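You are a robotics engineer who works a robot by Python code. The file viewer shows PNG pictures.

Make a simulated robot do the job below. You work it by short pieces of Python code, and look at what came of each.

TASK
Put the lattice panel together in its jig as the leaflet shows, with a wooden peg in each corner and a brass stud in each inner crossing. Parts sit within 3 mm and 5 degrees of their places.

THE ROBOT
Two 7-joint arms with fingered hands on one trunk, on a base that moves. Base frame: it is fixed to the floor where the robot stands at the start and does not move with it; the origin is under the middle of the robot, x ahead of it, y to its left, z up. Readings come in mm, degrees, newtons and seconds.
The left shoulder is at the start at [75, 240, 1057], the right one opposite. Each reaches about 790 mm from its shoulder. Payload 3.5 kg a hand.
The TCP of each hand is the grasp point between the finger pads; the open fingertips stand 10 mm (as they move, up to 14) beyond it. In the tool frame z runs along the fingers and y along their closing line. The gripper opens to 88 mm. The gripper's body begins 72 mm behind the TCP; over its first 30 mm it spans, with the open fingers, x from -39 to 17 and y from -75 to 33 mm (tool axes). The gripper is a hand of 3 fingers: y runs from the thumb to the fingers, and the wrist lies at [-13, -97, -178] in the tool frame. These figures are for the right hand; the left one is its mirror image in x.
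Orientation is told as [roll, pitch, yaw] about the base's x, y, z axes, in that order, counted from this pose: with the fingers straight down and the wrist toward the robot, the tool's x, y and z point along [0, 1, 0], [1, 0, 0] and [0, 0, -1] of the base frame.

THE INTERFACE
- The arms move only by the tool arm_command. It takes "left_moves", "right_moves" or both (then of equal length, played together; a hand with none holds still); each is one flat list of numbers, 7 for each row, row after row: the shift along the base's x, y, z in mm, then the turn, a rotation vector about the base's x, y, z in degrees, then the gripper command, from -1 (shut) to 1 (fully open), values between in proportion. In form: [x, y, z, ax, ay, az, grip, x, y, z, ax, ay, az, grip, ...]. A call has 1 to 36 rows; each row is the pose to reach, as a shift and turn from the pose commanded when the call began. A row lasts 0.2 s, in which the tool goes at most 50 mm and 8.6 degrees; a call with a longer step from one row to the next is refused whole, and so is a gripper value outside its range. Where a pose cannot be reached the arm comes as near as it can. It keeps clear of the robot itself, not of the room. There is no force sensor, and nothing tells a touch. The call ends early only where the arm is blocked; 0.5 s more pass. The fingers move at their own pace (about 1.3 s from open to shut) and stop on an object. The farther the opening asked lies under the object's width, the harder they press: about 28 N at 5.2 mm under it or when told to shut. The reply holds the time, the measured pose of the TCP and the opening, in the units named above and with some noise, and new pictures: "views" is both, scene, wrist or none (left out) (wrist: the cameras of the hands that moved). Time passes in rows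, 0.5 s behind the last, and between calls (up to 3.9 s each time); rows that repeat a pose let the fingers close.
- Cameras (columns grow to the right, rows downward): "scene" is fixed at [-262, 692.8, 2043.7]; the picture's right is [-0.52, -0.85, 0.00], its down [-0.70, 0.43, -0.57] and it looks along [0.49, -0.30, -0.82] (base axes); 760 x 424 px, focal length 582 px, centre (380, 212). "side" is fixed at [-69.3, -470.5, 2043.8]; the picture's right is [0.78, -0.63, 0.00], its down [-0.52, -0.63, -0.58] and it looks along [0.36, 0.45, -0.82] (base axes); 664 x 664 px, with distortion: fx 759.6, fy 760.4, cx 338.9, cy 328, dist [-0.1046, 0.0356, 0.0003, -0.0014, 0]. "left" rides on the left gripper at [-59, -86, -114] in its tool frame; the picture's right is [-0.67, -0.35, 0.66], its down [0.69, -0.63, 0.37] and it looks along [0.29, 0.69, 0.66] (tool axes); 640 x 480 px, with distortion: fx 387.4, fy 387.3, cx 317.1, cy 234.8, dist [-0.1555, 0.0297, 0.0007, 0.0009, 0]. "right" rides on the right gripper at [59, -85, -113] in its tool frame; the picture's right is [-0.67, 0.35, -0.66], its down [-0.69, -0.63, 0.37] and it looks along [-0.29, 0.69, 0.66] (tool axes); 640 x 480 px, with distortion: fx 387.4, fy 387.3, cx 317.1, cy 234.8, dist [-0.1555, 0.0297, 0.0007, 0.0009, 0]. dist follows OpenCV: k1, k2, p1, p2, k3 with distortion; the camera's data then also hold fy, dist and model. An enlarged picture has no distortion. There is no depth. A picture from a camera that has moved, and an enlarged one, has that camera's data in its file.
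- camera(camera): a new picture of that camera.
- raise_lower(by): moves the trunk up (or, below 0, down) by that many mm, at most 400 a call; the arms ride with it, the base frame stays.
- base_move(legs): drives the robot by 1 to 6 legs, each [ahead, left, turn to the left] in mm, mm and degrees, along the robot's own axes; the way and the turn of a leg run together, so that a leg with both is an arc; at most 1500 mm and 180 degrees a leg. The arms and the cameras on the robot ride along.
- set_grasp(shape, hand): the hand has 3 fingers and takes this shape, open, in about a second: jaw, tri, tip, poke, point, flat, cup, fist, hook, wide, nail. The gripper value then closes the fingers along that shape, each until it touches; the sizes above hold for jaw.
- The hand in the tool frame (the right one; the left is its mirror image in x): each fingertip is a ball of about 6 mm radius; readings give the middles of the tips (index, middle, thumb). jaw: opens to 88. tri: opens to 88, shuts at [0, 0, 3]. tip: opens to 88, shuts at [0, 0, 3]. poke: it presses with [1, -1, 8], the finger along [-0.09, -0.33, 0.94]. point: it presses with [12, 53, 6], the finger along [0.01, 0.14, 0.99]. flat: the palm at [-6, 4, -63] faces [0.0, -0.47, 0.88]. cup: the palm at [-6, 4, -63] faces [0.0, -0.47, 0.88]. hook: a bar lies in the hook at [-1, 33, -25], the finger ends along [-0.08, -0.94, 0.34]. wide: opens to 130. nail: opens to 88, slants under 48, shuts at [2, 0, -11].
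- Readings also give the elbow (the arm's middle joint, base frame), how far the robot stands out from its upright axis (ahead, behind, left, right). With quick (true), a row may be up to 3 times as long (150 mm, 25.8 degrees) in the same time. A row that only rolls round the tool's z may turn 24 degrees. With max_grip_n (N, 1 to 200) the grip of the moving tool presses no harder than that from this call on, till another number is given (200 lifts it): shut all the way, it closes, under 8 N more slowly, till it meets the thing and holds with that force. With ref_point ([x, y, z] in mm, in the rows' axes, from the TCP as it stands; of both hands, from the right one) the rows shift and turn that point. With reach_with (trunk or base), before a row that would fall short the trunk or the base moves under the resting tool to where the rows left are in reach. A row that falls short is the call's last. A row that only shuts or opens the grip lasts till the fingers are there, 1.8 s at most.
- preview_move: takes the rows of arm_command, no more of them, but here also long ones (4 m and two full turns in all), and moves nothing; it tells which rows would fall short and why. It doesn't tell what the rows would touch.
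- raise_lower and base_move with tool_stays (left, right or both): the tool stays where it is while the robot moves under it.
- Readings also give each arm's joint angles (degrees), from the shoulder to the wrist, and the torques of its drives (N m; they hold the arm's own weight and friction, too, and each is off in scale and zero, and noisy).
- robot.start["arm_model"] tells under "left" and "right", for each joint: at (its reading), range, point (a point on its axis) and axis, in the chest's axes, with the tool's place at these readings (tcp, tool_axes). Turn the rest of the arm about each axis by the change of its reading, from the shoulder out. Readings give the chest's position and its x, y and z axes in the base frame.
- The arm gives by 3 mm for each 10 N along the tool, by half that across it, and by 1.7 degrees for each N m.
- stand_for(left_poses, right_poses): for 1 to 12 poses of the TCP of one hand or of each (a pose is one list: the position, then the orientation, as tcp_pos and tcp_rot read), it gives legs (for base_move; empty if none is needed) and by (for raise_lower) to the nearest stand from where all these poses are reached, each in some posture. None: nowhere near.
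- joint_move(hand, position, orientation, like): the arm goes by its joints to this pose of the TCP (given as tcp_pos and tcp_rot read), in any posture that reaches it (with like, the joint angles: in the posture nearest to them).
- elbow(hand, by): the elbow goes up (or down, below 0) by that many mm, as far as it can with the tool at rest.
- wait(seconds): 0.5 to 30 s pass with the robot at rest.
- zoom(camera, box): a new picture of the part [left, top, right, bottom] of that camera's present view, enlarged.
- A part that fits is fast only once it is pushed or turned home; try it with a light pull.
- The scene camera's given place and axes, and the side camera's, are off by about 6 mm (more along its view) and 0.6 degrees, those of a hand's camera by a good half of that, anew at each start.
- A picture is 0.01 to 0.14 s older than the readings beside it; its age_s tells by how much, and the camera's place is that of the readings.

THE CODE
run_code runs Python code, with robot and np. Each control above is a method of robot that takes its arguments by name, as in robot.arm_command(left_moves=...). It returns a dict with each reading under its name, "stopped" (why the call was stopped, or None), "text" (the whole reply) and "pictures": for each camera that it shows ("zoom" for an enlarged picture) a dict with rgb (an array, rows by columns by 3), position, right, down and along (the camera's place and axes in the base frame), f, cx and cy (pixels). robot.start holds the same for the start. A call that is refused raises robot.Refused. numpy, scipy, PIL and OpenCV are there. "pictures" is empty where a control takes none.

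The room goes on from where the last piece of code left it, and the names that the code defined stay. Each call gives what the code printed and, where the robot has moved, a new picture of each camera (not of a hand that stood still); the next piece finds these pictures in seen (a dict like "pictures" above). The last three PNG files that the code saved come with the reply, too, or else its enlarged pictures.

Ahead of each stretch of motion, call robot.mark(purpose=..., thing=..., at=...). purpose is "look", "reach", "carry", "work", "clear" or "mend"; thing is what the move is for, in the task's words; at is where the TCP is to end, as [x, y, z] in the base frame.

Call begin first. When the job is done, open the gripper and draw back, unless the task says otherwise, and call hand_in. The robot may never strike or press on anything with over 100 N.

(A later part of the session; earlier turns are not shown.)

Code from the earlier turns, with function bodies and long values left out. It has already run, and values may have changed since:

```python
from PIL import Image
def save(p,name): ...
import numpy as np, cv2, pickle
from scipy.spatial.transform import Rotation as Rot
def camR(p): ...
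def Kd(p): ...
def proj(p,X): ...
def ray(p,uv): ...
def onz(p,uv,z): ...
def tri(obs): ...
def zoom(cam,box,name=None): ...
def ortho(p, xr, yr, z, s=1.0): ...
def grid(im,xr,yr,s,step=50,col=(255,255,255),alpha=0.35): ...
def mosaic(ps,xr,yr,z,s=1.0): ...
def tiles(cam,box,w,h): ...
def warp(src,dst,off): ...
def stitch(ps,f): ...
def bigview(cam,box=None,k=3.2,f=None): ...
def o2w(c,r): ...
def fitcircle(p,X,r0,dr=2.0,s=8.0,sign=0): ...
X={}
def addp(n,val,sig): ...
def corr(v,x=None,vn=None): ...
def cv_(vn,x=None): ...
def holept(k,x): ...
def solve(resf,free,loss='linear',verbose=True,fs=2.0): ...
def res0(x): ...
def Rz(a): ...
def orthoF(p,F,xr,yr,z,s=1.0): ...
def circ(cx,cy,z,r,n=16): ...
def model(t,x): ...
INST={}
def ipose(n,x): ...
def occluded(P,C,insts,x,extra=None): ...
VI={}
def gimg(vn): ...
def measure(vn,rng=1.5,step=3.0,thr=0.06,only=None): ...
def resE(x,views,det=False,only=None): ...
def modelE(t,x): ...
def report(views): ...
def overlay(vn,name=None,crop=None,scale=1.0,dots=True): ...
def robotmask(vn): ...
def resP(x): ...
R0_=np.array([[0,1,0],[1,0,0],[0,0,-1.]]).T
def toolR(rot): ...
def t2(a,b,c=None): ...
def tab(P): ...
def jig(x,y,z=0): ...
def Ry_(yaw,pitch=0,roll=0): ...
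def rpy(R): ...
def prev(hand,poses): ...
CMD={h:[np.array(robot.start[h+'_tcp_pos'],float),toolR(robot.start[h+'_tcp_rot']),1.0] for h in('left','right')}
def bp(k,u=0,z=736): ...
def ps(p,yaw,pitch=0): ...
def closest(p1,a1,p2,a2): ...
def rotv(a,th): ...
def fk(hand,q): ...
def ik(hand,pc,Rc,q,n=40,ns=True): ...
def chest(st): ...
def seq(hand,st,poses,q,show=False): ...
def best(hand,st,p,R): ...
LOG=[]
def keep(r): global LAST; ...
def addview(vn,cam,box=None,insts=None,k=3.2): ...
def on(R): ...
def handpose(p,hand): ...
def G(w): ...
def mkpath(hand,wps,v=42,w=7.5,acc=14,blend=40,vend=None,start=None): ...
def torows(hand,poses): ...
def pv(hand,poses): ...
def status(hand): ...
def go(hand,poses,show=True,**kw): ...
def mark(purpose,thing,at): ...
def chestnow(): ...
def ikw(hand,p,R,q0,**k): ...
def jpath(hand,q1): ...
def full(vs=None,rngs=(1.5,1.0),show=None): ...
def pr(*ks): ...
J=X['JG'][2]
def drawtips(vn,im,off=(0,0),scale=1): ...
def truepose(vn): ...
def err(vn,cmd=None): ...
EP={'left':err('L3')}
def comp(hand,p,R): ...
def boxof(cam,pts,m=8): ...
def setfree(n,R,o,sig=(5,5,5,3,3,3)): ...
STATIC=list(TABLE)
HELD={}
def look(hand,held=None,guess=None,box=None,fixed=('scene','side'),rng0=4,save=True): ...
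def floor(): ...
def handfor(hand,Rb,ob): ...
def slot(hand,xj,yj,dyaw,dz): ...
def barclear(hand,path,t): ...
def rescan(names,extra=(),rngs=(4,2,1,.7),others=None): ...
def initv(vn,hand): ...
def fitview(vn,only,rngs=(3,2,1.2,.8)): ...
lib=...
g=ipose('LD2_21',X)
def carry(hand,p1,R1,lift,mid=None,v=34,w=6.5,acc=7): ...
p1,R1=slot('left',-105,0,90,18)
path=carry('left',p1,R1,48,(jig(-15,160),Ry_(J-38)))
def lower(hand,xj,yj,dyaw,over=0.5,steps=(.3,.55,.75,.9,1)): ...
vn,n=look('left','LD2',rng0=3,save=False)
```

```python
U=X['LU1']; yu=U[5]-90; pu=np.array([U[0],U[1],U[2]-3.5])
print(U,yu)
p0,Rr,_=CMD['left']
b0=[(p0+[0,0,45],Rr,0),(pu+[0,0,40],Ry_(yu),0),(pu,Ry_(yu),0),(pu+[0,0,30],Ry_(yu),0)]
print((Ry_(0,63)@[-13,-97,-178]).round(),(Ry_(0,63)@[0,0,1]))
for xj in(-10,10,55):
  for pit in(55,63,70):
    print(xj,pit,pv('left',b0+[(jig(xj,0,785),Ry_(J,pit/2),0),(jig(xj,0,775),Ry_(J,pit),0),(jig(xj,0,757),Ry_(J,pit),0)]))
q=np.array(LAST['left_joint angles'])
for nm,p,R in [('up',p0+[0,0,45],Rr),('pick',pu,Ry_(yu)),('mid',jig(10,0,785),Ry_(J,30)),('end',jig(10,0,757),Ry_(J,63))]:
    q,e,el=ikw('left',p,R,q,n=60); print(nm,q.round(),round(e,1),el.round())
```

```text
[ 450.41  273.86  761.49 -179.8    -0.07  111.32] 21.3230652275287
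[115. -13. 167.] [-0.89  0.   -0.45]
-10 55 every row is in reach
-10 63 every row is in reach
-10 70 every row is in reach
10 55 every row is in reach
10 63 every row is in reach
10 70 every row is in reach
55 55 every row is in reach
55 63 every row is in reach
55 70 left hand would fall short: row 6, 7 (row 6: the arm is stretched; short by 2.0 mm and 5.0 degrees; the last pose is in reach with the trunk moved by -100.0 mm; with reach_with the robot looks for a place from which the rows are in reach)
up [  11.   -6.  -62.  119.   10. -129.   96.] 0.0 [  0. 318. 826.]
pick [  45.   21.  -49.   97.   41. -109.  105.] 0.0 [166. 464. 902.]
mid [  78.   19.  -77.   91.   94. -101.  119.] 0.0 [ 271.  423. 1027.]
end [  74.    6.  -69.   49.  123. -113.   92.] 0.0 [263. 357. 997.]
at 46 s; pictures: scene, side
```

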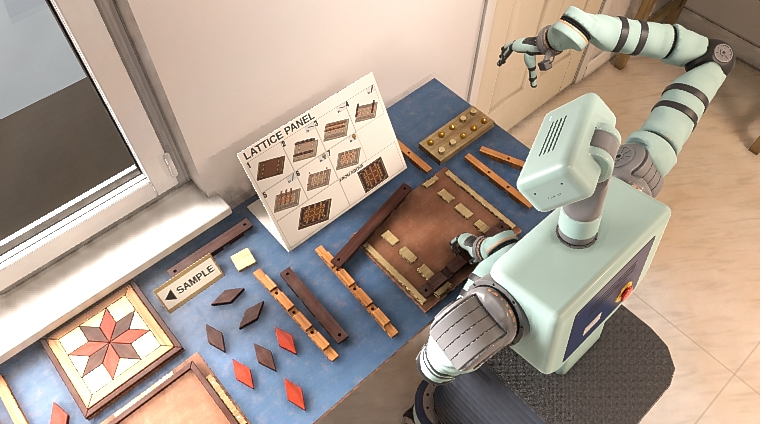

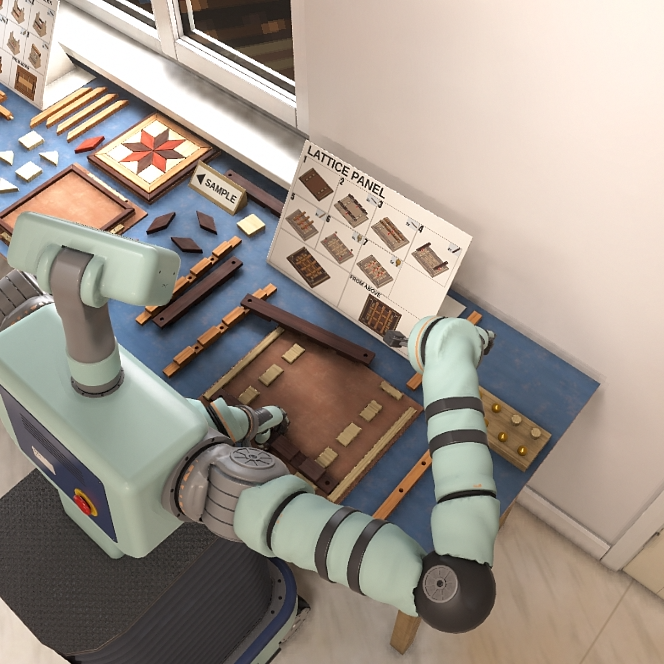

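```python
def seat(name,n,t):
    INST[name]=(t,'jig'); addp(name,[X[n][0],X[n][1],X[n][5]],[2,2,1]); STATIC.append(name)
seat('JD2','LD2_24','LD')
p0,Rr,_=CMD['left']
mark('clear','second dark long rail',p0+[0,0,40])
EP['left']=(np.array([-.3,-1.2,0]),np.array([.1,0,0]))
pre,Rp=comp('left',np.array([U[0],U[1],779.])+Rz(yu)@[0,-1.6,0],Ry_(yu))
path=mkpath('left',[(p0+[0,0,48],Rr,G(42),25),(pre+[0,0,22],Rp,G(44),25),(pre,Rp,G(44))],acc=10)
print(pv('left',path))
go('left',[(p0,Rr,G(42))]+path[:2],show=False) if False else None
path=[(p0,Rr,G(42))]+[(p,R,G(42)) for p,R,g in path]
go('left',path)
vs=rescan(['LL1','CD1','JD2'],rngs=(3,1.5,.7))
vn,_=look('left',save=False); overlay(vn,'a.png',scale=.6,dots=False);
```

```text
every row is in reach
NOTE ["left joints allow a turn about the tool's z of: [310.0, -50.0]"]
t 50.5 left stopped None | cmd [451.29 273.57 779.  ] [-0.09  0.04 21.32] 
 cam-tcp - cmd [-0.38 -0.76 -0.29] [ 0.26  0.13 -0.34] | read - cmd [-0.89 -0.87 -0.8 ] [ 0.25  0.17 -0.22]
 width 40.2 tips [[-4.6, 25.1, 3.8], [8.7, 26.4, 3.2], [-0.3, -26.9, 2.7]] q [40.8, 14.8, -39.2, 100.3, 37.7, -115.5, 97.7] elbow [151.9, 440.9, 879.0] chest [-18.2, 127.9, 1127.5]
LL1 [322.55 403.23   8.22] moved [ 0.03 -0.   -0.04] jig [ 19.65 265.88 721.54]
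CD1 [336.44 512.08   9.  ] moved [-0.13  0.54 -0.41] jig [ 53.15 370.37 721.54]
JD2 [248.61 119.71 100.49] moved [-0.06  0.14  0.06] jig [-104.75    0.59  734.1 ]
scene25 CD1:204/0.03 LL1:137/0.08 JD2:204/0.10
side25 CD1:96/0.07 LL1:112/0.05 JD2:211/0.14
L26 hand err [-0.54 -0.14  0.68] [ 0.21  0.17 -0.26] v [-1.21 -0.17 -0.36 -0.08  0.03 -0.07]
L26 CD1:37/0.07 JG:60/0.19 LU1:257/0.09 LL1:13/0.19
at 51 s; pictures: scene, left, side, a.png
```

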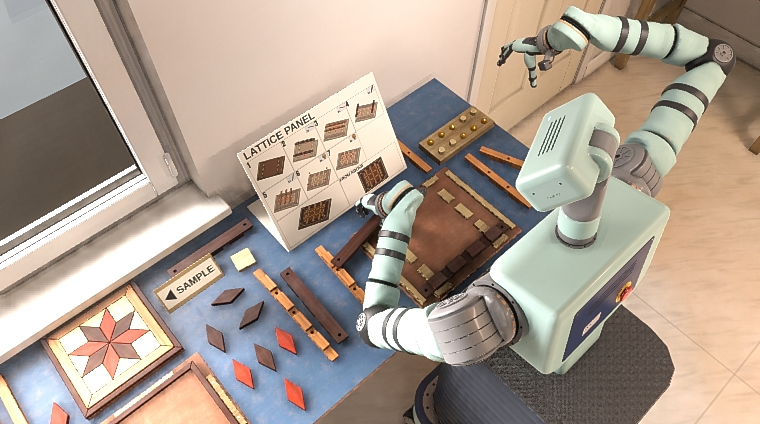

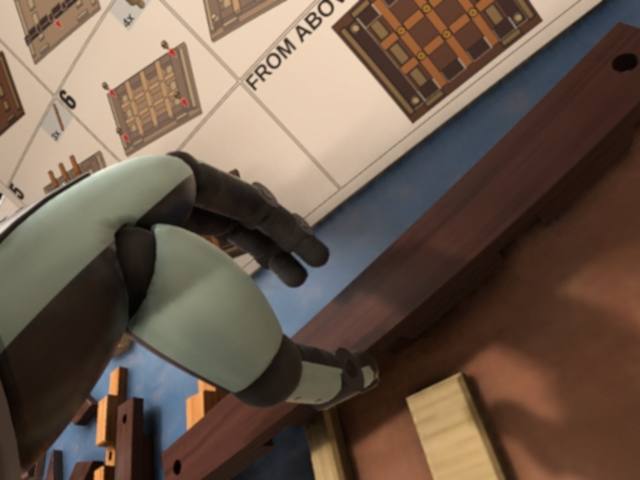

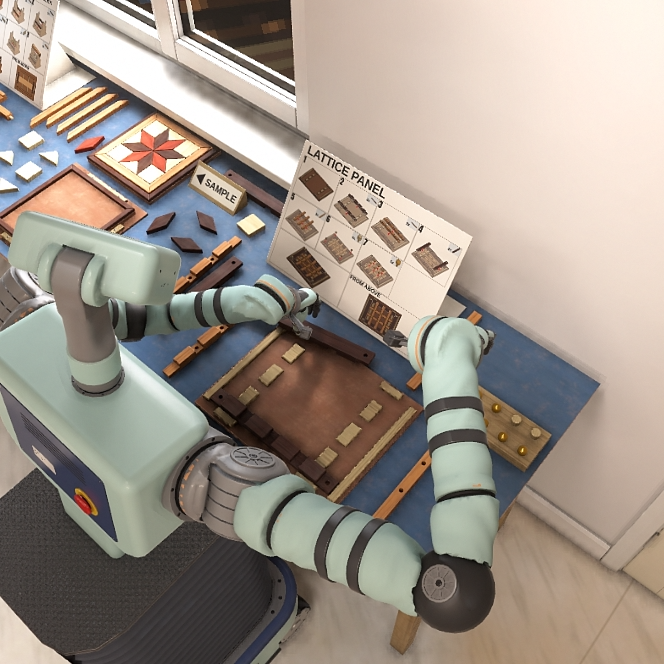

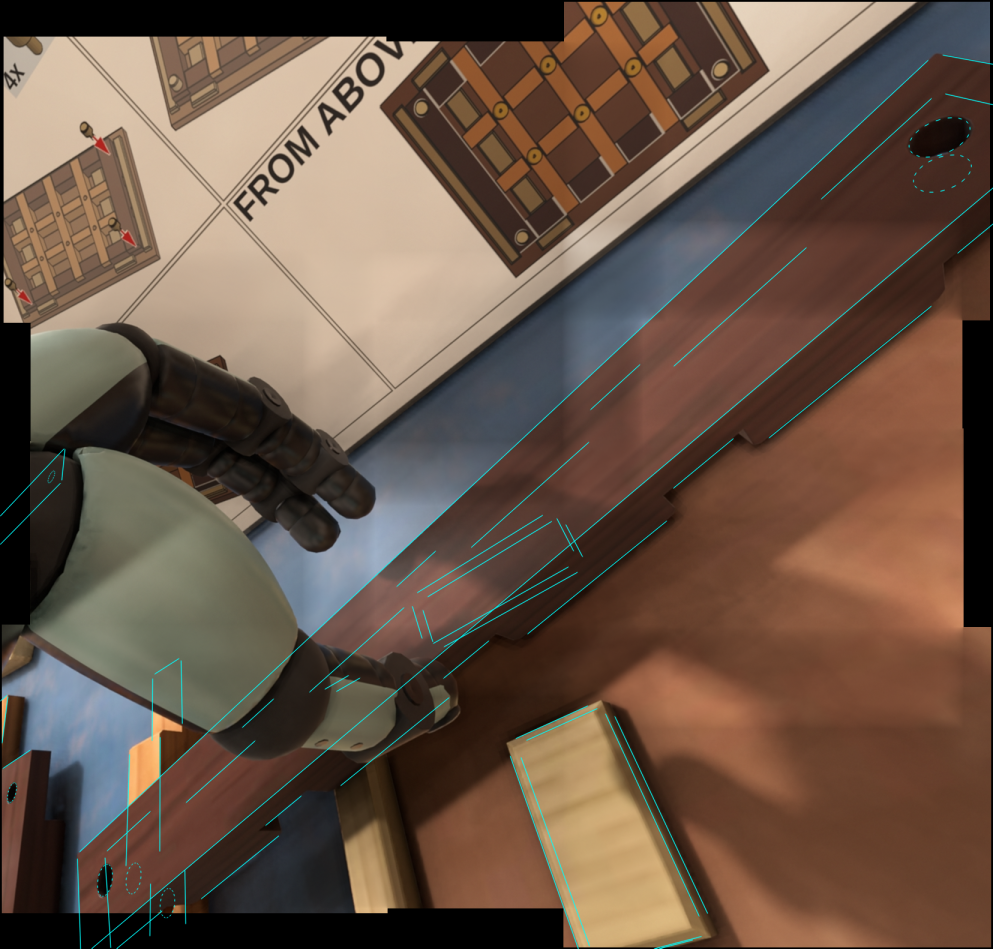

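```python
def grasp_pose(hand,center,yaw,z,ox=None,oy=None):
    ox=(1.6 if hand=='left' else -1.6) if ox is None else ox; oy=-1.2 if oy is None else oy
    R=Ry_(yaw); p=np.r_[center[:2],z]-R@[ox,oy,0]; return comp(hand,p,R)
def descend(hand,p,R,g,ts=(.15,.5,.85,1)):
    p0,Rr,_=CMD[hand]; w=Rot.from_matrix(R@Rr.T).as_rotvec(); out=[]
    for i,t in enumerate(ts):
        s=min(1,(i+1)/2); out.append((np.r_[p0[:2]+(p-p0)[:2]*s,p0[2]+(p-p0)[2]*t],Rot.from_rotvec(w*s).as_matrix()@Rr,g))
    return out
p,R=grasp_pose('left',U,yu,U[2]-3.6)
mark('mend','fallen dark long rail',p)
go('left',descend('left',p,R,G(42))+[(p,R,-1.0)]+[(p+[0,0,d],R,-1.0) for d in(2,7,12)],max_grip_n=9)
STATIC.remove('LU1'); g=ipose('LU1',X)
vn,n=look('left','LU',(g[0],g[1]+[0,0,11]),rng0=4,save=False)
Image.fromarray(drawtips(vn,overlay(vn,dots=False))[600:1400,300:1300]).save('a.png')
```

```text
NOTE ["left joints allow a turn about the tool's z of: [190.0, -50.0]"]
t 53.3 left stopped None | cmd [452.64 272.95 769.21] [-0.26 -0.08 21.58] 
 cam-tcp - cmd [-1.13 -1.26  0.74] [ 0.15 -0.05  0.  ] | read - cmd [-1.34  0.05 -0.21] [ 0.06  0.01 -0.18]
 width 22.7 tips [[-4.7, 17.8, 3.8], [9.4, 18.7, 3.2], [0.4, -19.0, 3.2]] q [40.8, 15.5, -40.8, 98.8, 36.4, -112.7, 98.6] elbow [151.5, 441.4, 879.0] chest [-18.1, 127.9, 1127.7]
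L27 hand err [-0.71 -0.28 -0.89] [ 0.06 -0.05 -0.02] v [ 0.06  0.69  1.81  0.02  0.08 -0.03]
 joint: hand err [-0.9  -0.57 -0.36] [-0.04 -0.1  -0.11]
LU_27 [ 449.68  273.85  772.21 -179.09    0.85  110.59] in jig [121.05 115.49 772.21] yaw-J 100.08 | in hand [ 2.1  -1.38 -3.38] [  89.12    0.52 -178.92]
L27 JG:65/0.19 LL1:11/0.03 LU_27:238/0.07
scene27 LU_27:173/0.18
side27 LU_27:180/0.14
at 53 s; pictures: scene, left, side, a.png
```

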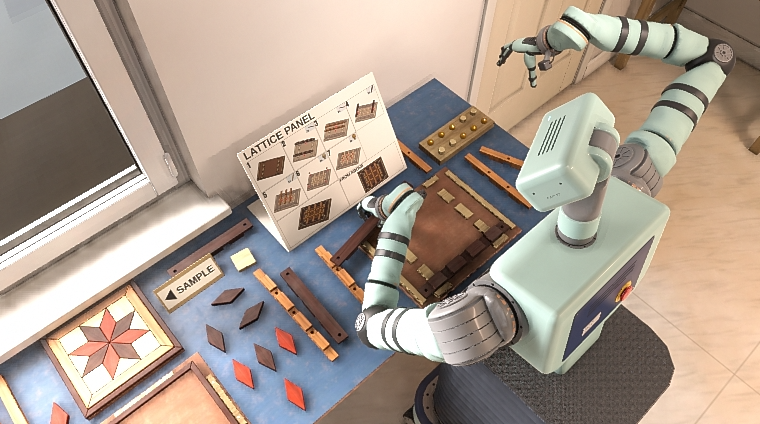

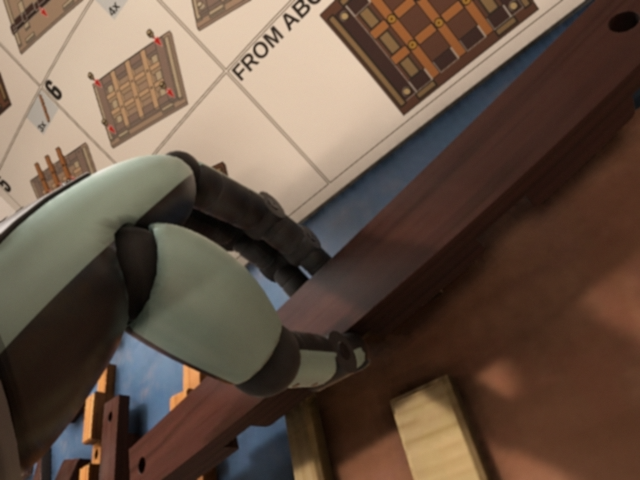

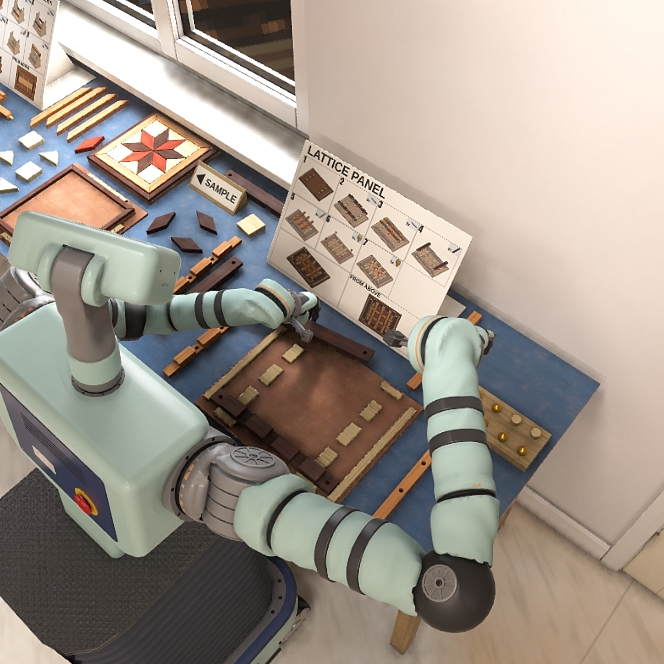

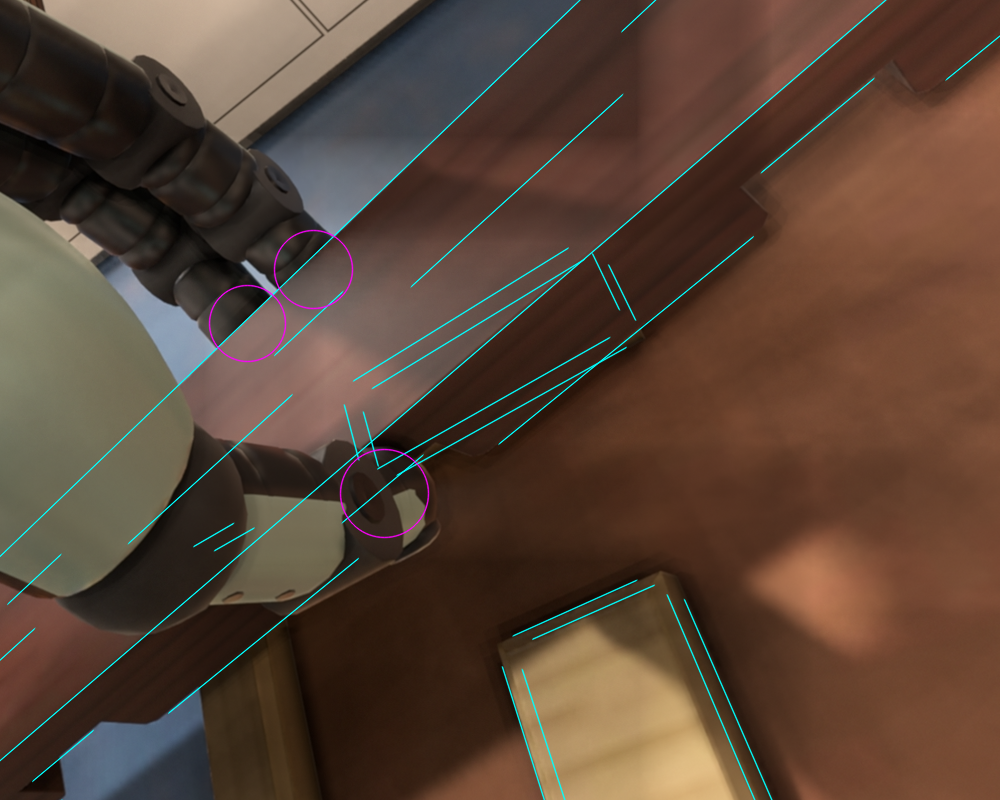

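```python
ZB=floor()+X['jd'][2]
def tiltpose(th,xp,dz):
    Rb=Rz(J)@Rot.from_euler('y',th,degrees=True).as_matrix()@Rz(90)@np.diag([1,-1,-1.])
    return comp('left',*handfor('left',Rb,jig(xp,0,ZB+dz)-Rb@[0,15,20]))
p0,Rr,_=CMD['left']
p1,R1=tiltpose(64,-19,9); pm,Rm=tiltpose(20,45,24); pm=pm+Rz(J)@[0,50,0]; Rm=Rz(4)@Rm
path=mkpath('left',[(p0+[0,0,14],Rr,-1,12),(pm,Rm,-1,60),(p1+[0,0,10],R1,-1,12),(p1,R1,-1)],v=30,w=6.5,acc=7)
print(len(path),pv('left',path),p1,rpy(R1))
Rh,oh=HELD['left']; C=np.array([[x,y,z] for x in(-155,155) for y in(-15,15) for z in(0,20)])
for p,R,g in path: print(tab(p).round(),rpy(R).round(),((C@Rh.T+oh)@R.T+p)[:,2].min().round())
mark('mend','fallen dark long rail',tiltpose(64,-19,0)[0])
go('left',path)
vn,n=look('left','LU',rng0=4,box=[0,0,640,480])
Rb,ob=ipose(n,X); print([tab(ob+Rb@[u,15,20]) for u in(-103,103)],np.degrees(np.arccos(-Rb[2,2])))
```

```text
15 every row is in reach [343.16 134.95 770.23] [ 2.38 62.99 12.68]
[124. 114. 774.] [-0. -0. 22.] 755.0
[118. 110. 783.] [-0.  1. 21.] 764.0
[104.  98. 784.] [ 0.  4. 20.] 765.0
[ 84.  83. 785.] [ 1.  9. 19.] 765.0
[ 61.  66. 785.] [ 1. 15. 17.] 765.0
[ 44.  51. 785.] [ 1. 21. 16.] 764.0
[ 32.  40. 785.] [ 1. 27. 15.] 763.0
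[ 23.  32. 784.] [ 2. 33. 15.] 762.0
[ 17.  25. 783.] [ 2. 39. 14.] 761.0
[ 10.  18. 783.] [ 2. 46. 14.] 760.0
[  3.  11. 782.] [ 2. 52. 14.] 760.0
[ -3.   5. 781.] [ 2. 57. 13.] 760.0
[ -7.   1. 780.] [ 2. 61. 13.] 760.0
[ -9.  -2. 774.] [ 2. 63. 13.] 755.0
[ -9.  -2. 770.] [ 2. 63. 13.] 751.0
NOTE ["left joints allow a turn about the tool's z of: [90.0, -40.0]"]
t 56.8 left stopped None | cmd [343.16 134.95 770.23] [ 2.38 62.99 12.68] 
 cam-tcp - cmd [ 0.69  0.11 -0.92] [-0.01 -0.04 -0.14] | read - cmd [ 0.84  0.75 -0.13] [ 0.01  0.22 -0.09]
 width 22.3 tips [[-4.7, 17.8, 3.8], [9.4, 18.7, 3.2], [0.4, -19.0, 3.2]] q [65.5, 4.5, -53.5, 60.0, 116.5, -130.8, 108.6] elbow [240.0, 362.5, 960.1] chest [-18.4, 128.7, 1126.9]
L28 hand err [-2.12 -0.17 -0.27] [-0.1   0.27  0.05] v [ 1.06  1.65  0.37 -0.19  0.32 -0.06]
 joint: hand err [-1.6   0.01  0.05] [-0.19  0.34  0.1 ]
LU_28 [ 343.53  137.4   772.92 -115.37    0.17  100.38] in jig [ -8.19   0.69 772.92] yaw-J 89.87 | in hand [ 2.08 -1.26 -3.3 ] [  88.87    0.26 -178.75]
L28 JG:167/0.30 LL1:31/0.12 JD2:120/0.14 LU_28:242/0.10
scene28 LU_28:208/0.10
side28 LU_28:264/0.15
[array([ -20.06, -102.35,  751.11]), array([-19.61, 103.64, 750.49])] 64.63348440297474
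at 57 s; pictures: scene, left, side, a.png, b.png, c.png
```

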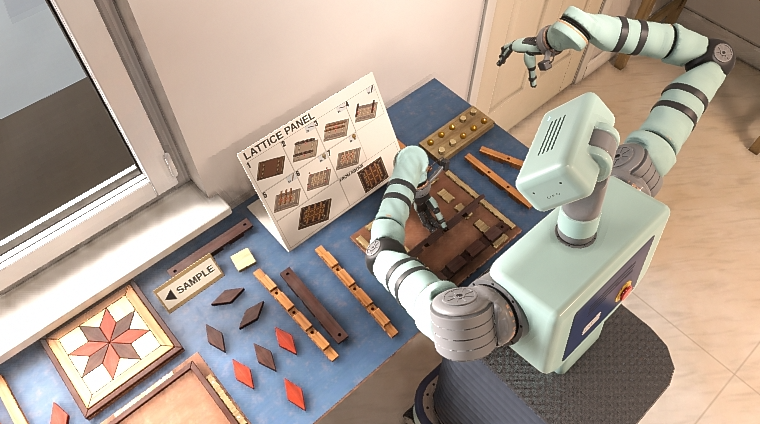

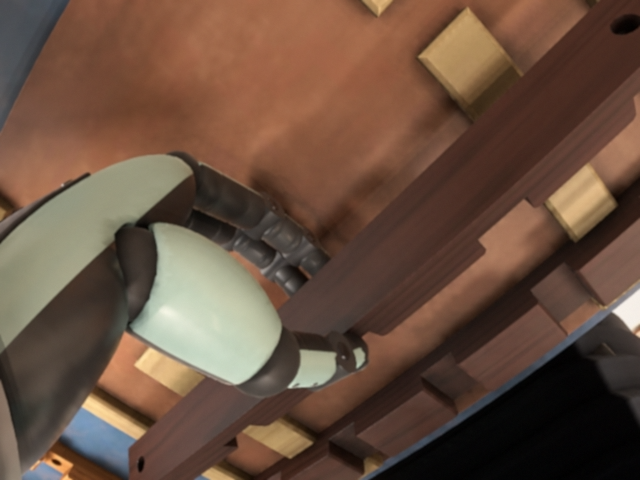

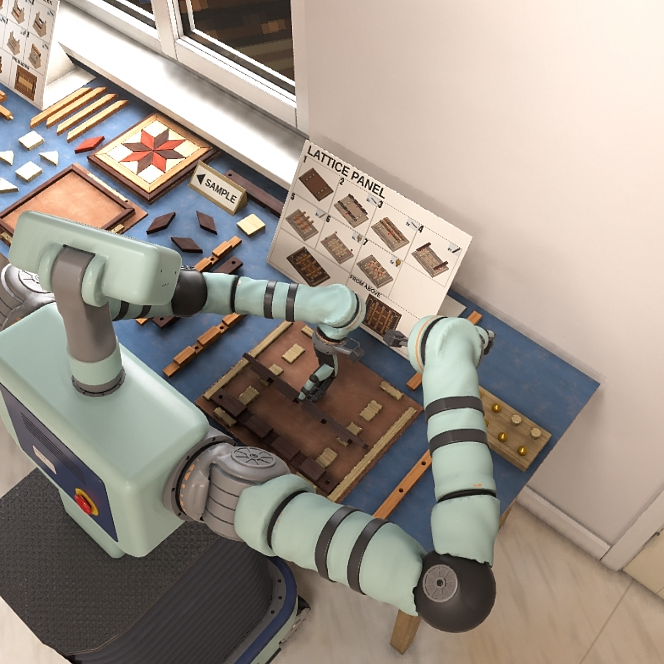

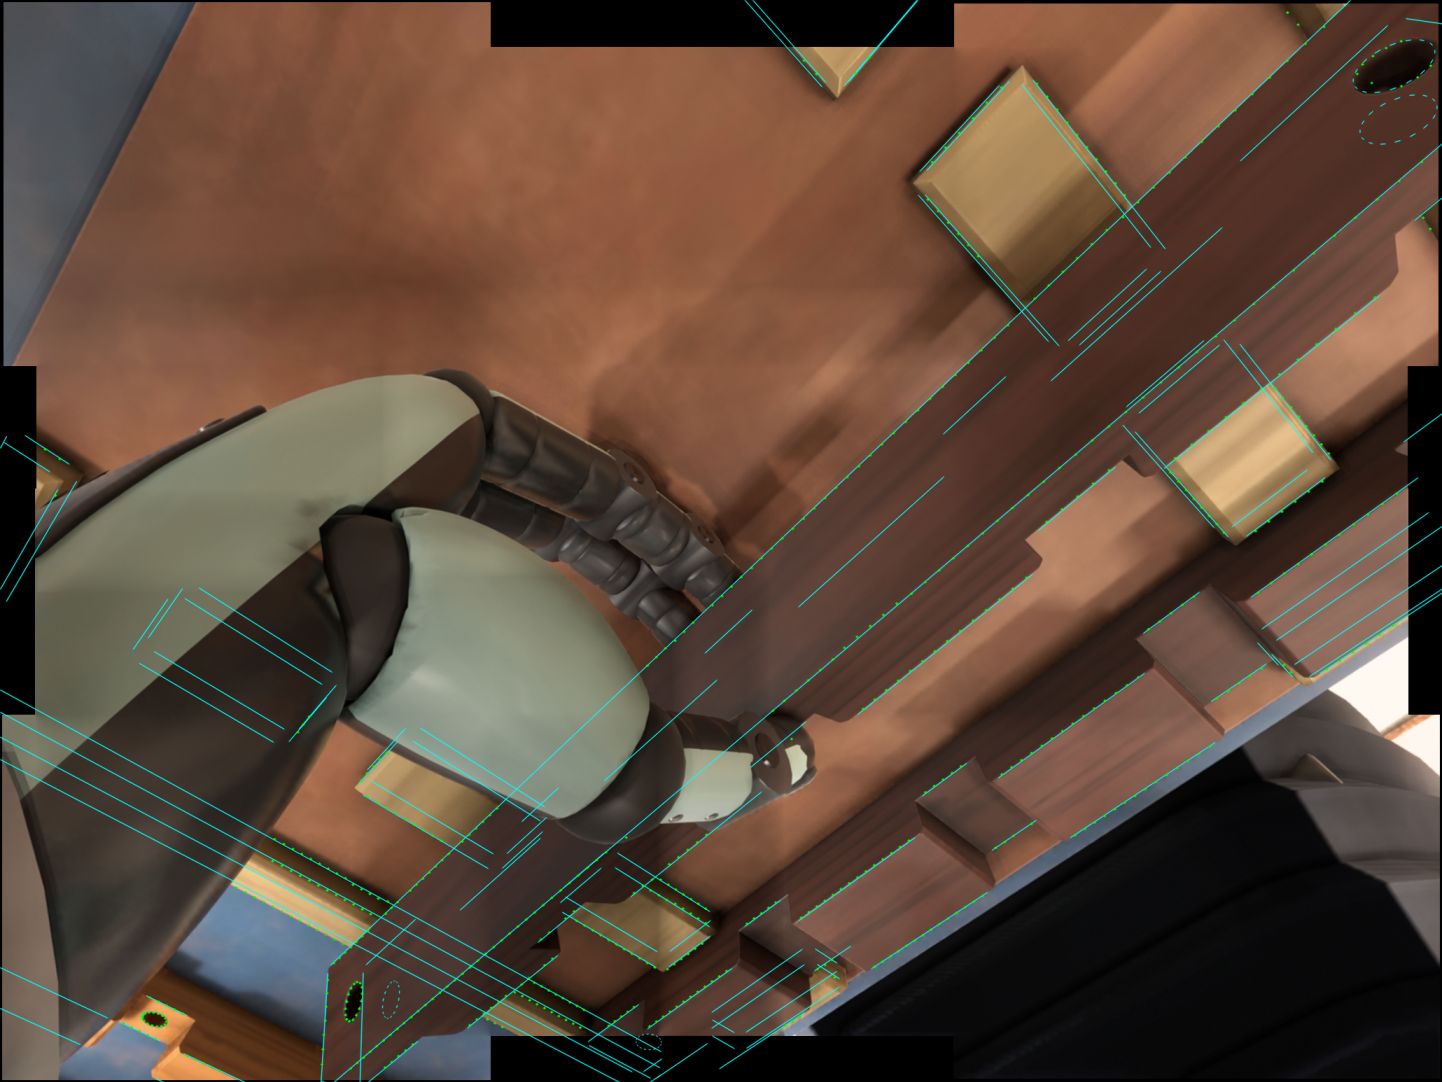

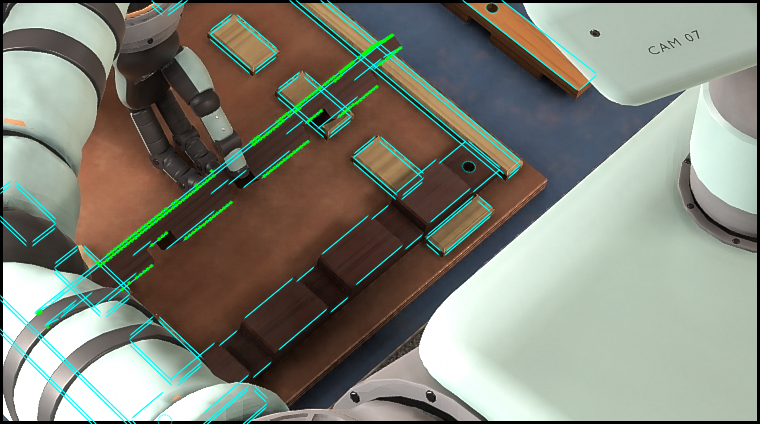

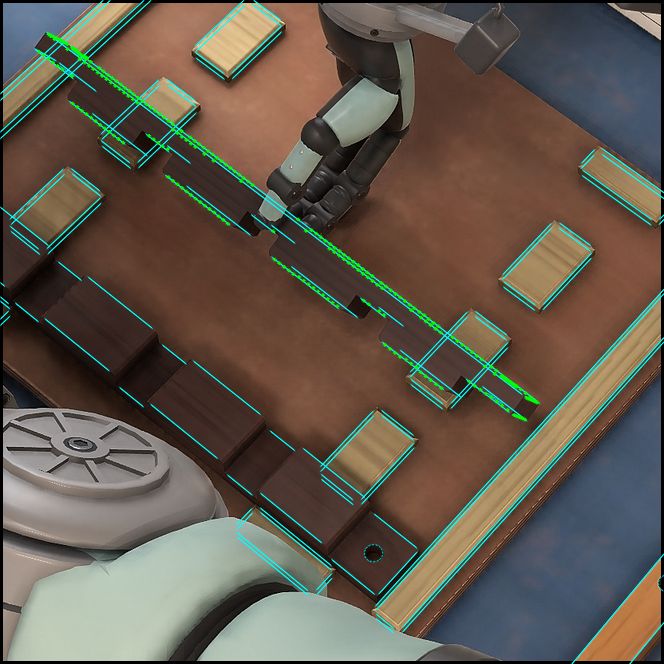

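```python
p0,Rr,_=CMD['left']; fx=Rz(J)@[1,0,0]
pd=p0+[0,0,-9.0]+fx*.8
path=[(p0+(pd-p0)*t,Rr,-1.0) for t in(.3,.7,1)]+[(pd,Rr,G(34))]
path+=[(pd+fx*a+[0,0,b],Rr,G(34)) for a,b in((2,.3),(6,.8),(11,1.5),(18,3),(26,6),(30,9))]
go('left',path)
INST['LS']=('LU','free'); Rb=Rz(J)@Rot.from_euler('y',90,degrees=True).as_matrix()@Rz(90)@np.diag([1,-1,-1.]); setfree('LS',Rb,jig(-18.5,.7,ZB)-Rb@[0,15,20])
vs=rescan(['LS'],rngs=(4,3,2,1,.7))
overlay(vs[0],'a.png',dots=False); overlay(vs[1],'b.png',dots=False);
```

```text
NOTE ["left joints allow a turn about the tool's z of: [70.0, -20.0]"]
t 60.5 left stopped None | cmd [373.45 140.57 770.23] [ 2.38 62.99 12.68] 
 cam-tcp - cmd [-0.49 -2.29  1.53] [ 0.03 -0.11 -0.09] | read - cmd [ 0.05 -0.97  1.37] [ 0.07 -0.08  0.01]
 width 37.0 tips [[-5.0, 23.0, 4.1], [9.0, 31.1, 4.4], [-0.2, -25.2, 2.6]] q [70.0, 0.7, -50.7, 46.8, 113.5, -129.1, 99.7] elbow [253.3, 338.4, 977.3] chest [-19.5, 126.7, 1125.9]
LS [348.62 140.98 760.34 -81.69   0.87 100.1 ] moved [-4.44  1.79  3.92  8.31  0.87 -0.41] jig [ -2.54   3.27 760.34]
scene29 LS:141/0.67
side29 LS:157/0.31
at 60 s; pictures: scene, left, side, a.png, b.png
```

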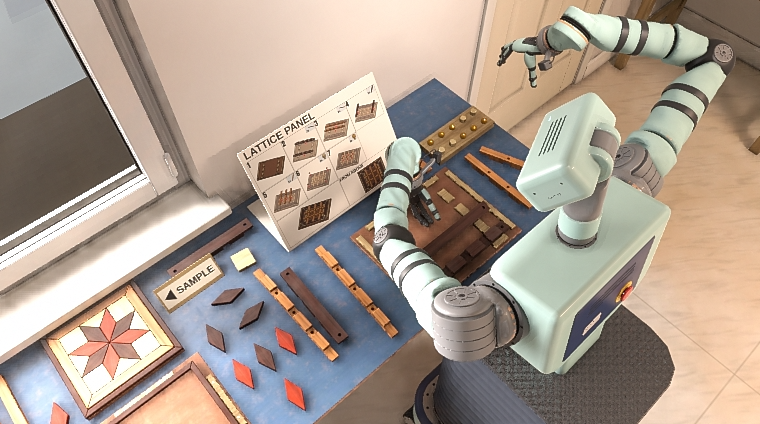

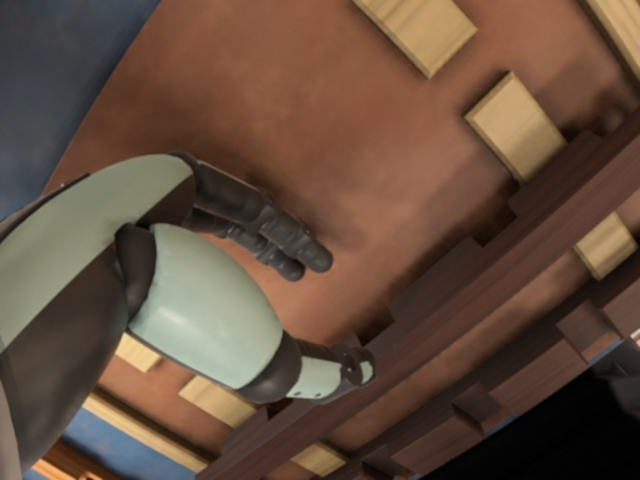

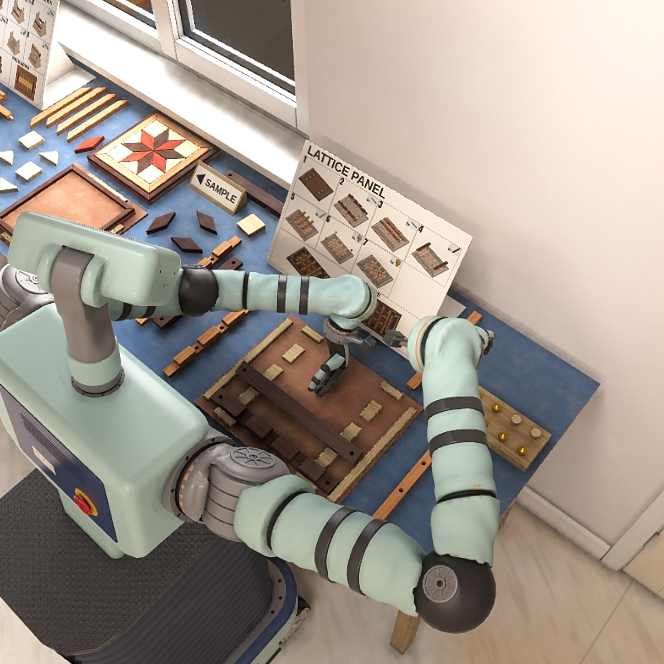

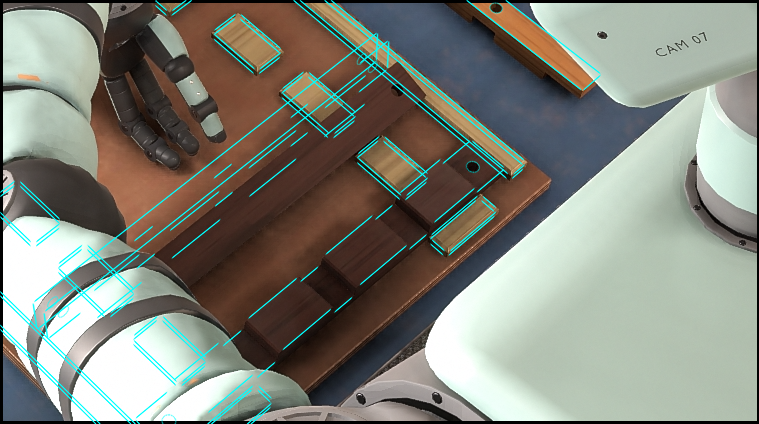

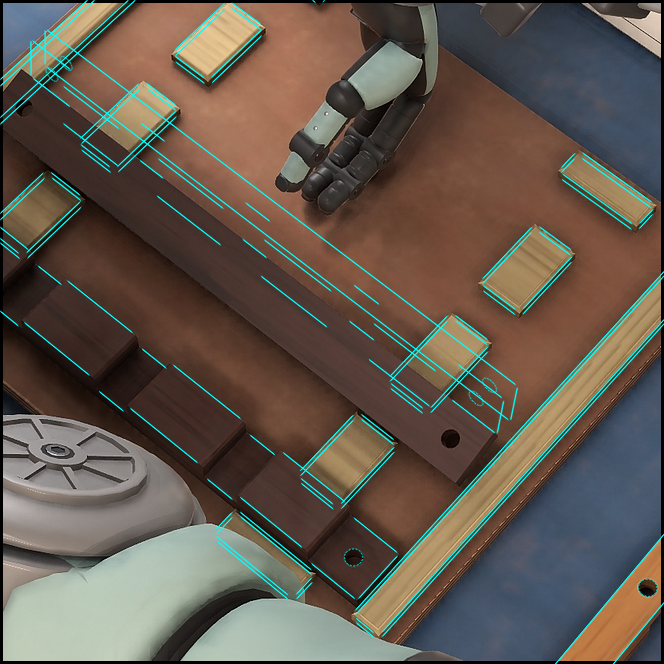

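```python
vn,_=look('left',save=False,box=[0,0,640,480])
def toolpt(vn,uv,x0):
    c=cv_(vn); p,R=truepose(vn); o=(c['position']-p)@R; d=ray(c,uv)[0]@R; return o+d*(x0-o[0])/d[0]
for nm,uv in(('DIP',(706,533)),('PIP',(635,470)),('thumbIP',(767,762))): print(nm,toolpt('L28',np.array(uv)/.7,-11 if nm!='thumbIP' else -8))
A=tri([(cv_('scene29'),(397,90)),(cv_('side29'),(450,438))]); print(A,tab(A[0]))
print(tab(onz(cv_('side29'),(23,107),A[0][2])))
Image.fromarray(drawtips(vn,overlay(vn,dots=False))[500:1400,500:1500]).save('a.png')
zoom('side',[300,350,355,405],'b.png'); zoom('scene',[395,180,470,235],'c.png')
print([l['left_joint torques'] for l in LOG[-3:]])
```

```text
L30 hand err [-2.32 -2.47  1.04] [-0.01  0.1  -0.05] v [ 0.86  0.66  1.08 -0.14  0.16  0.04]
L30 JG:261/0.33 LL1:46/0.09 JD2:96/0.23
DIP [-11.    26.76  -6.5 ]
PIP [-11.    38.05 -23.7 ]
thumbIP [ -8.   -31.98 -18.6 ]
(array([342.75,  -4.36, 758.1 ]), [0.0, 0.0]) [ -34.81 -138.56  758.1 ]
[-34.33 141.55 758.1 ]
[[9.38, -0.85, 3.4, 5.32, -0.4, -0.04, 0.07], [10.44, -0.24, 3.79, 3.69, 0.54, 0.08, 0.05], [9.16, 1.96, 2.15, 2.48, -0.79, -0.1, 0.0]]
at 60 s; pictures: a.png, b.png, c.png
```

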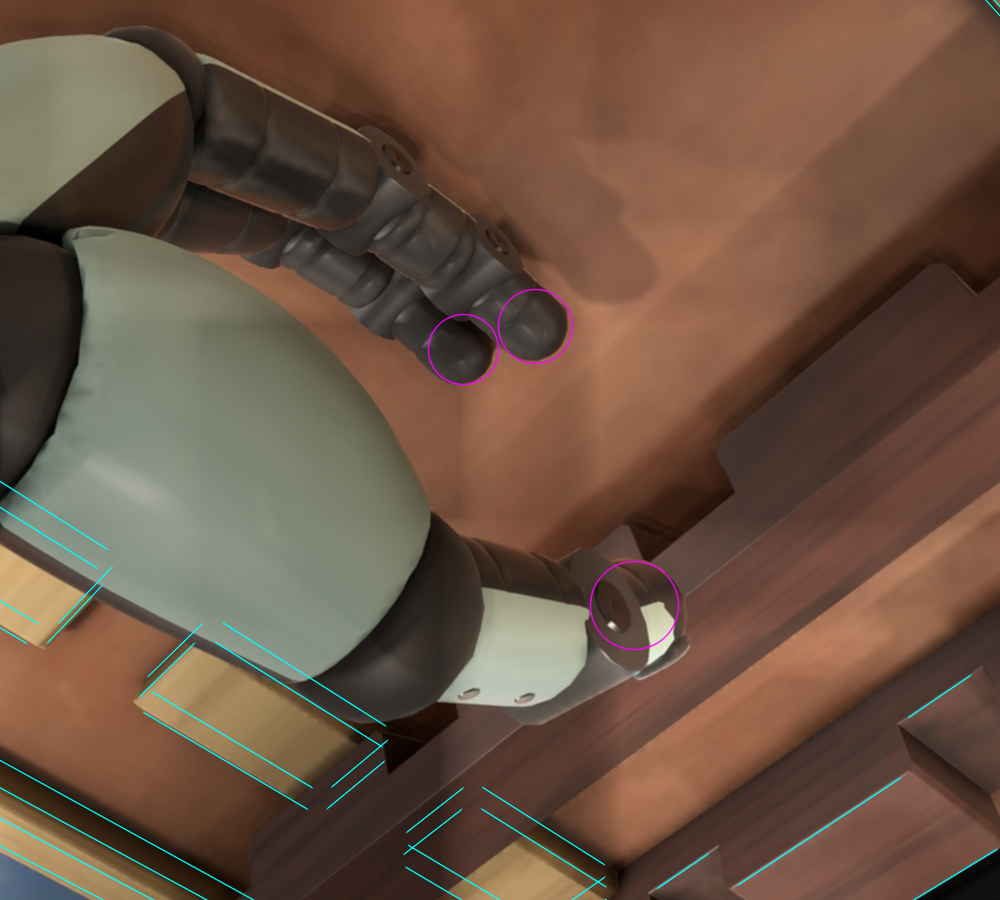

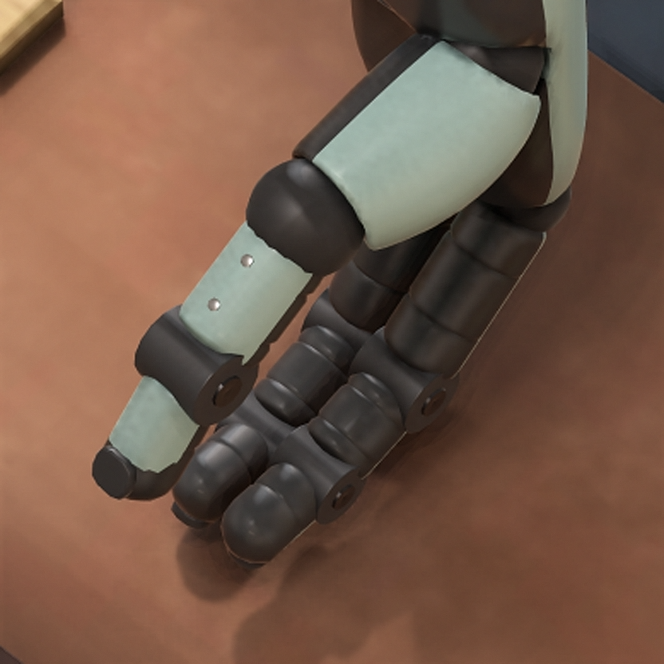

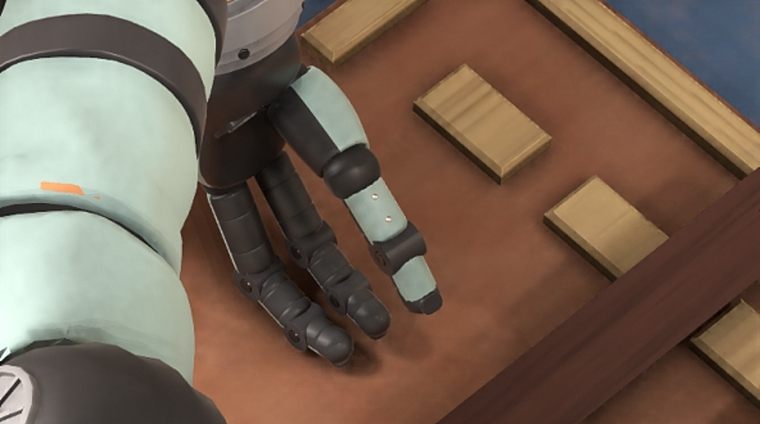

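```python
def Rtilt(th,dy=0): return Rz(J+dy)@Rot.from_euler('y',th,degrees=True).as_matrix()@Rz(90)@np.diag([1,-1,-1.])
vs=['scene29','side29','L30']
for v in vs: VI[v]=STATIC+['LS']
for th in(-14,14):
    setfree('LS',Rtilt(th),jig(-34.6,1.5,758.1),(3,3,3,8,2,2))
    for rng in(2.5,1.5,1,.7):
        for v in vs: measure(v,rng,only=['LS'])
        solve(lambda x:resE(x,vs,only=['LS']),['LS'],'cauchy',False,fs=2*max(1,rng))
    print(th,X['LS'],tab(X['LS'][:3])); report(vs)
    if th==-14: keepLS=X['LS'].copy(); overlay('L30','a.png',scale=.6,dots=False)
```

```text
-14 [317.3  132.9  758.21 160.07   0.06 100.4 ] [-34.81   1.04 758.21]
scene29 LS:193/0.10
side29 LS:321/0.14
L30 JG:261/0.33 LL1:46/0.09 JD2:96/0.23 LS:230/0.06
14 [ 316.81  132.19  759.8  -192.37    0.07  100.4 ] [-35.41   0.43 759.8 ]
scene29 LS:216/0.20
side29 LS:276/0.14
L30 JG:261/0.33 LL1:46/0.09 JD2:96/0.23 LS:153/0.11
at 60 s; pictures: a.png
```

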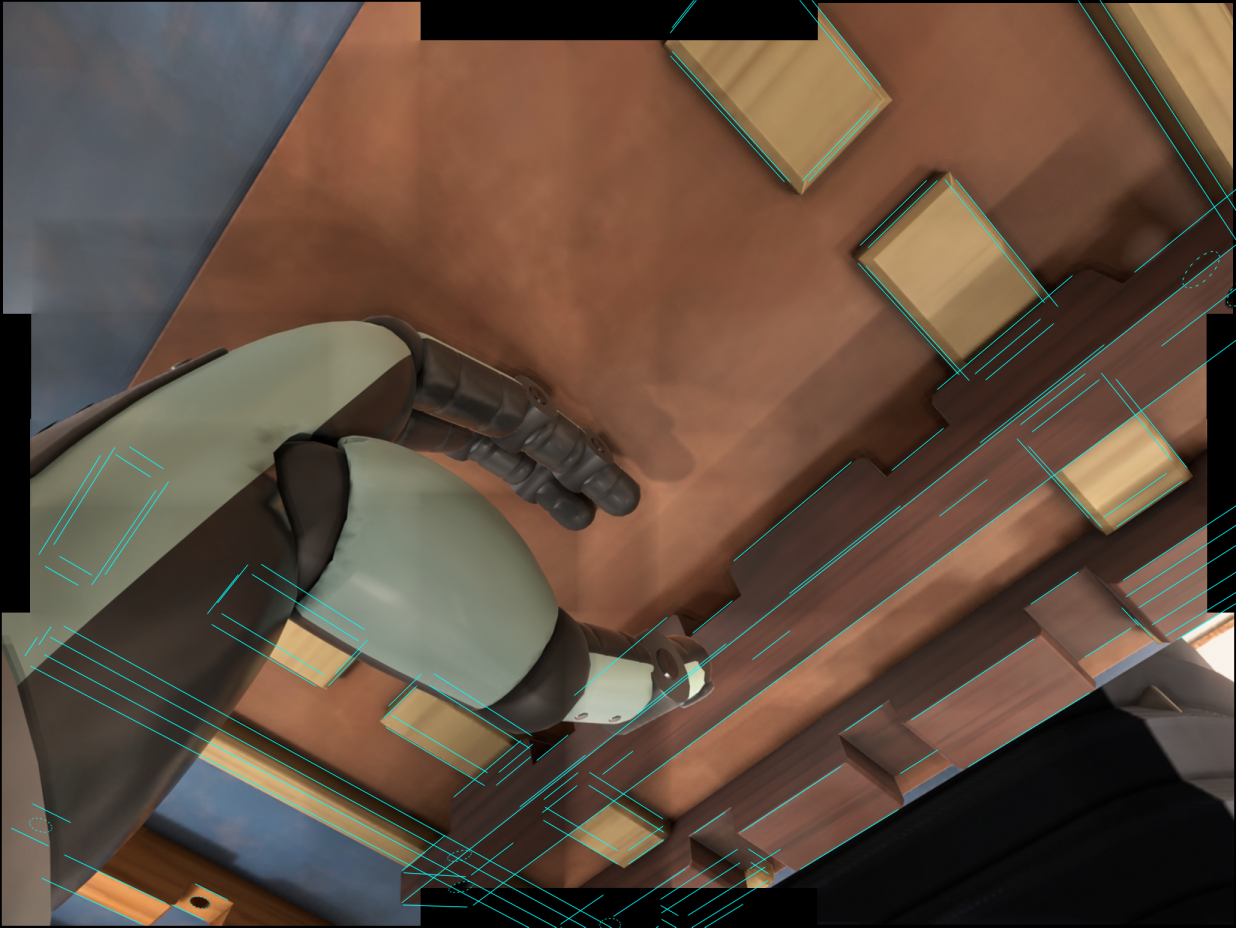

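```python
X['LS'][:]=keepLS; STATIC.append('LS')
Rb,ob=ipose('LS',X)
Rh_nom=R0_.T@Rz(90)@np.diag([1,-1,-1.]); oh_nom=np.array([1.8,-1.2,-3.5])
Rg=Rb@Rh_nom.T; pg=ob-Rg@oh_nom; print(tab(pg),rpy(Rg))
p0,Rr,_=CMD['left']
pre=pg-Rg[:,2]*24
b0=[(p0+[0,0,30],Rr,0),(jig(-10,0,812),Ry_(J,20),0),(pre+[0,0,10],Rg,0),(pg,Rg,0)]
print(pv('left',b0))
HELD['left']=(Rh_nom,oh_nom)
def tiltpose(th,xp,yp,dz):
    Rb=Rtilt(th); return comp('left',*handfor('left',Rb,jig(xp,yp,ZB+dz)-Rb@[0,15,20]))
for xp in(-30,40):
    print(pv('left',b0+[(pg+[0,0,35],Rg,0),tiltpose(20,xp+10,160,35)+(0,),tiltpose(66,xp,315,15)+(0,),tiltpose(66,xp,315,0)+(0,),(tiltpose(66,xp,315,0)[0]+fx*35,tiltpose(66,xp,315,0)[1],0)]))
q=np.array(LAST['left_joint angles'])
for nm,p,R in [('mid',)+b0[1][:2],('pick',pg,Rg),('mid',)+tiltpose(20,-20,160,35),('end',)+tiltpose(66,-30,315,0)]:
    q,e,el=ikw('left',p,R,q,n=60); print(nm,q.round(),round(e,1),tab(el).round())
```

```text
[-32.49  -0.77 755.33] [ -0.07 -19.93  10.43]
every row is in reach
every row is in reach
every row is in reach
mid [  84.   22.  -83.  104.   90. -104.  135.] 0.0 [ -16.  295. 1058.]
pick [  26.    6.  -70.  108.   -1. -113.  109.] 0.0 [-231.  290.  833.]
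mid [  15.   -7.  -17.  125.   53. -155.   81.] 0.0 [-275.  247.  827.]
end [  58.   56.  -68.   87.  128. -113.   77.] 0.0 [-108.  491. 1024.]
at 60 s; pictures: scene, side
```

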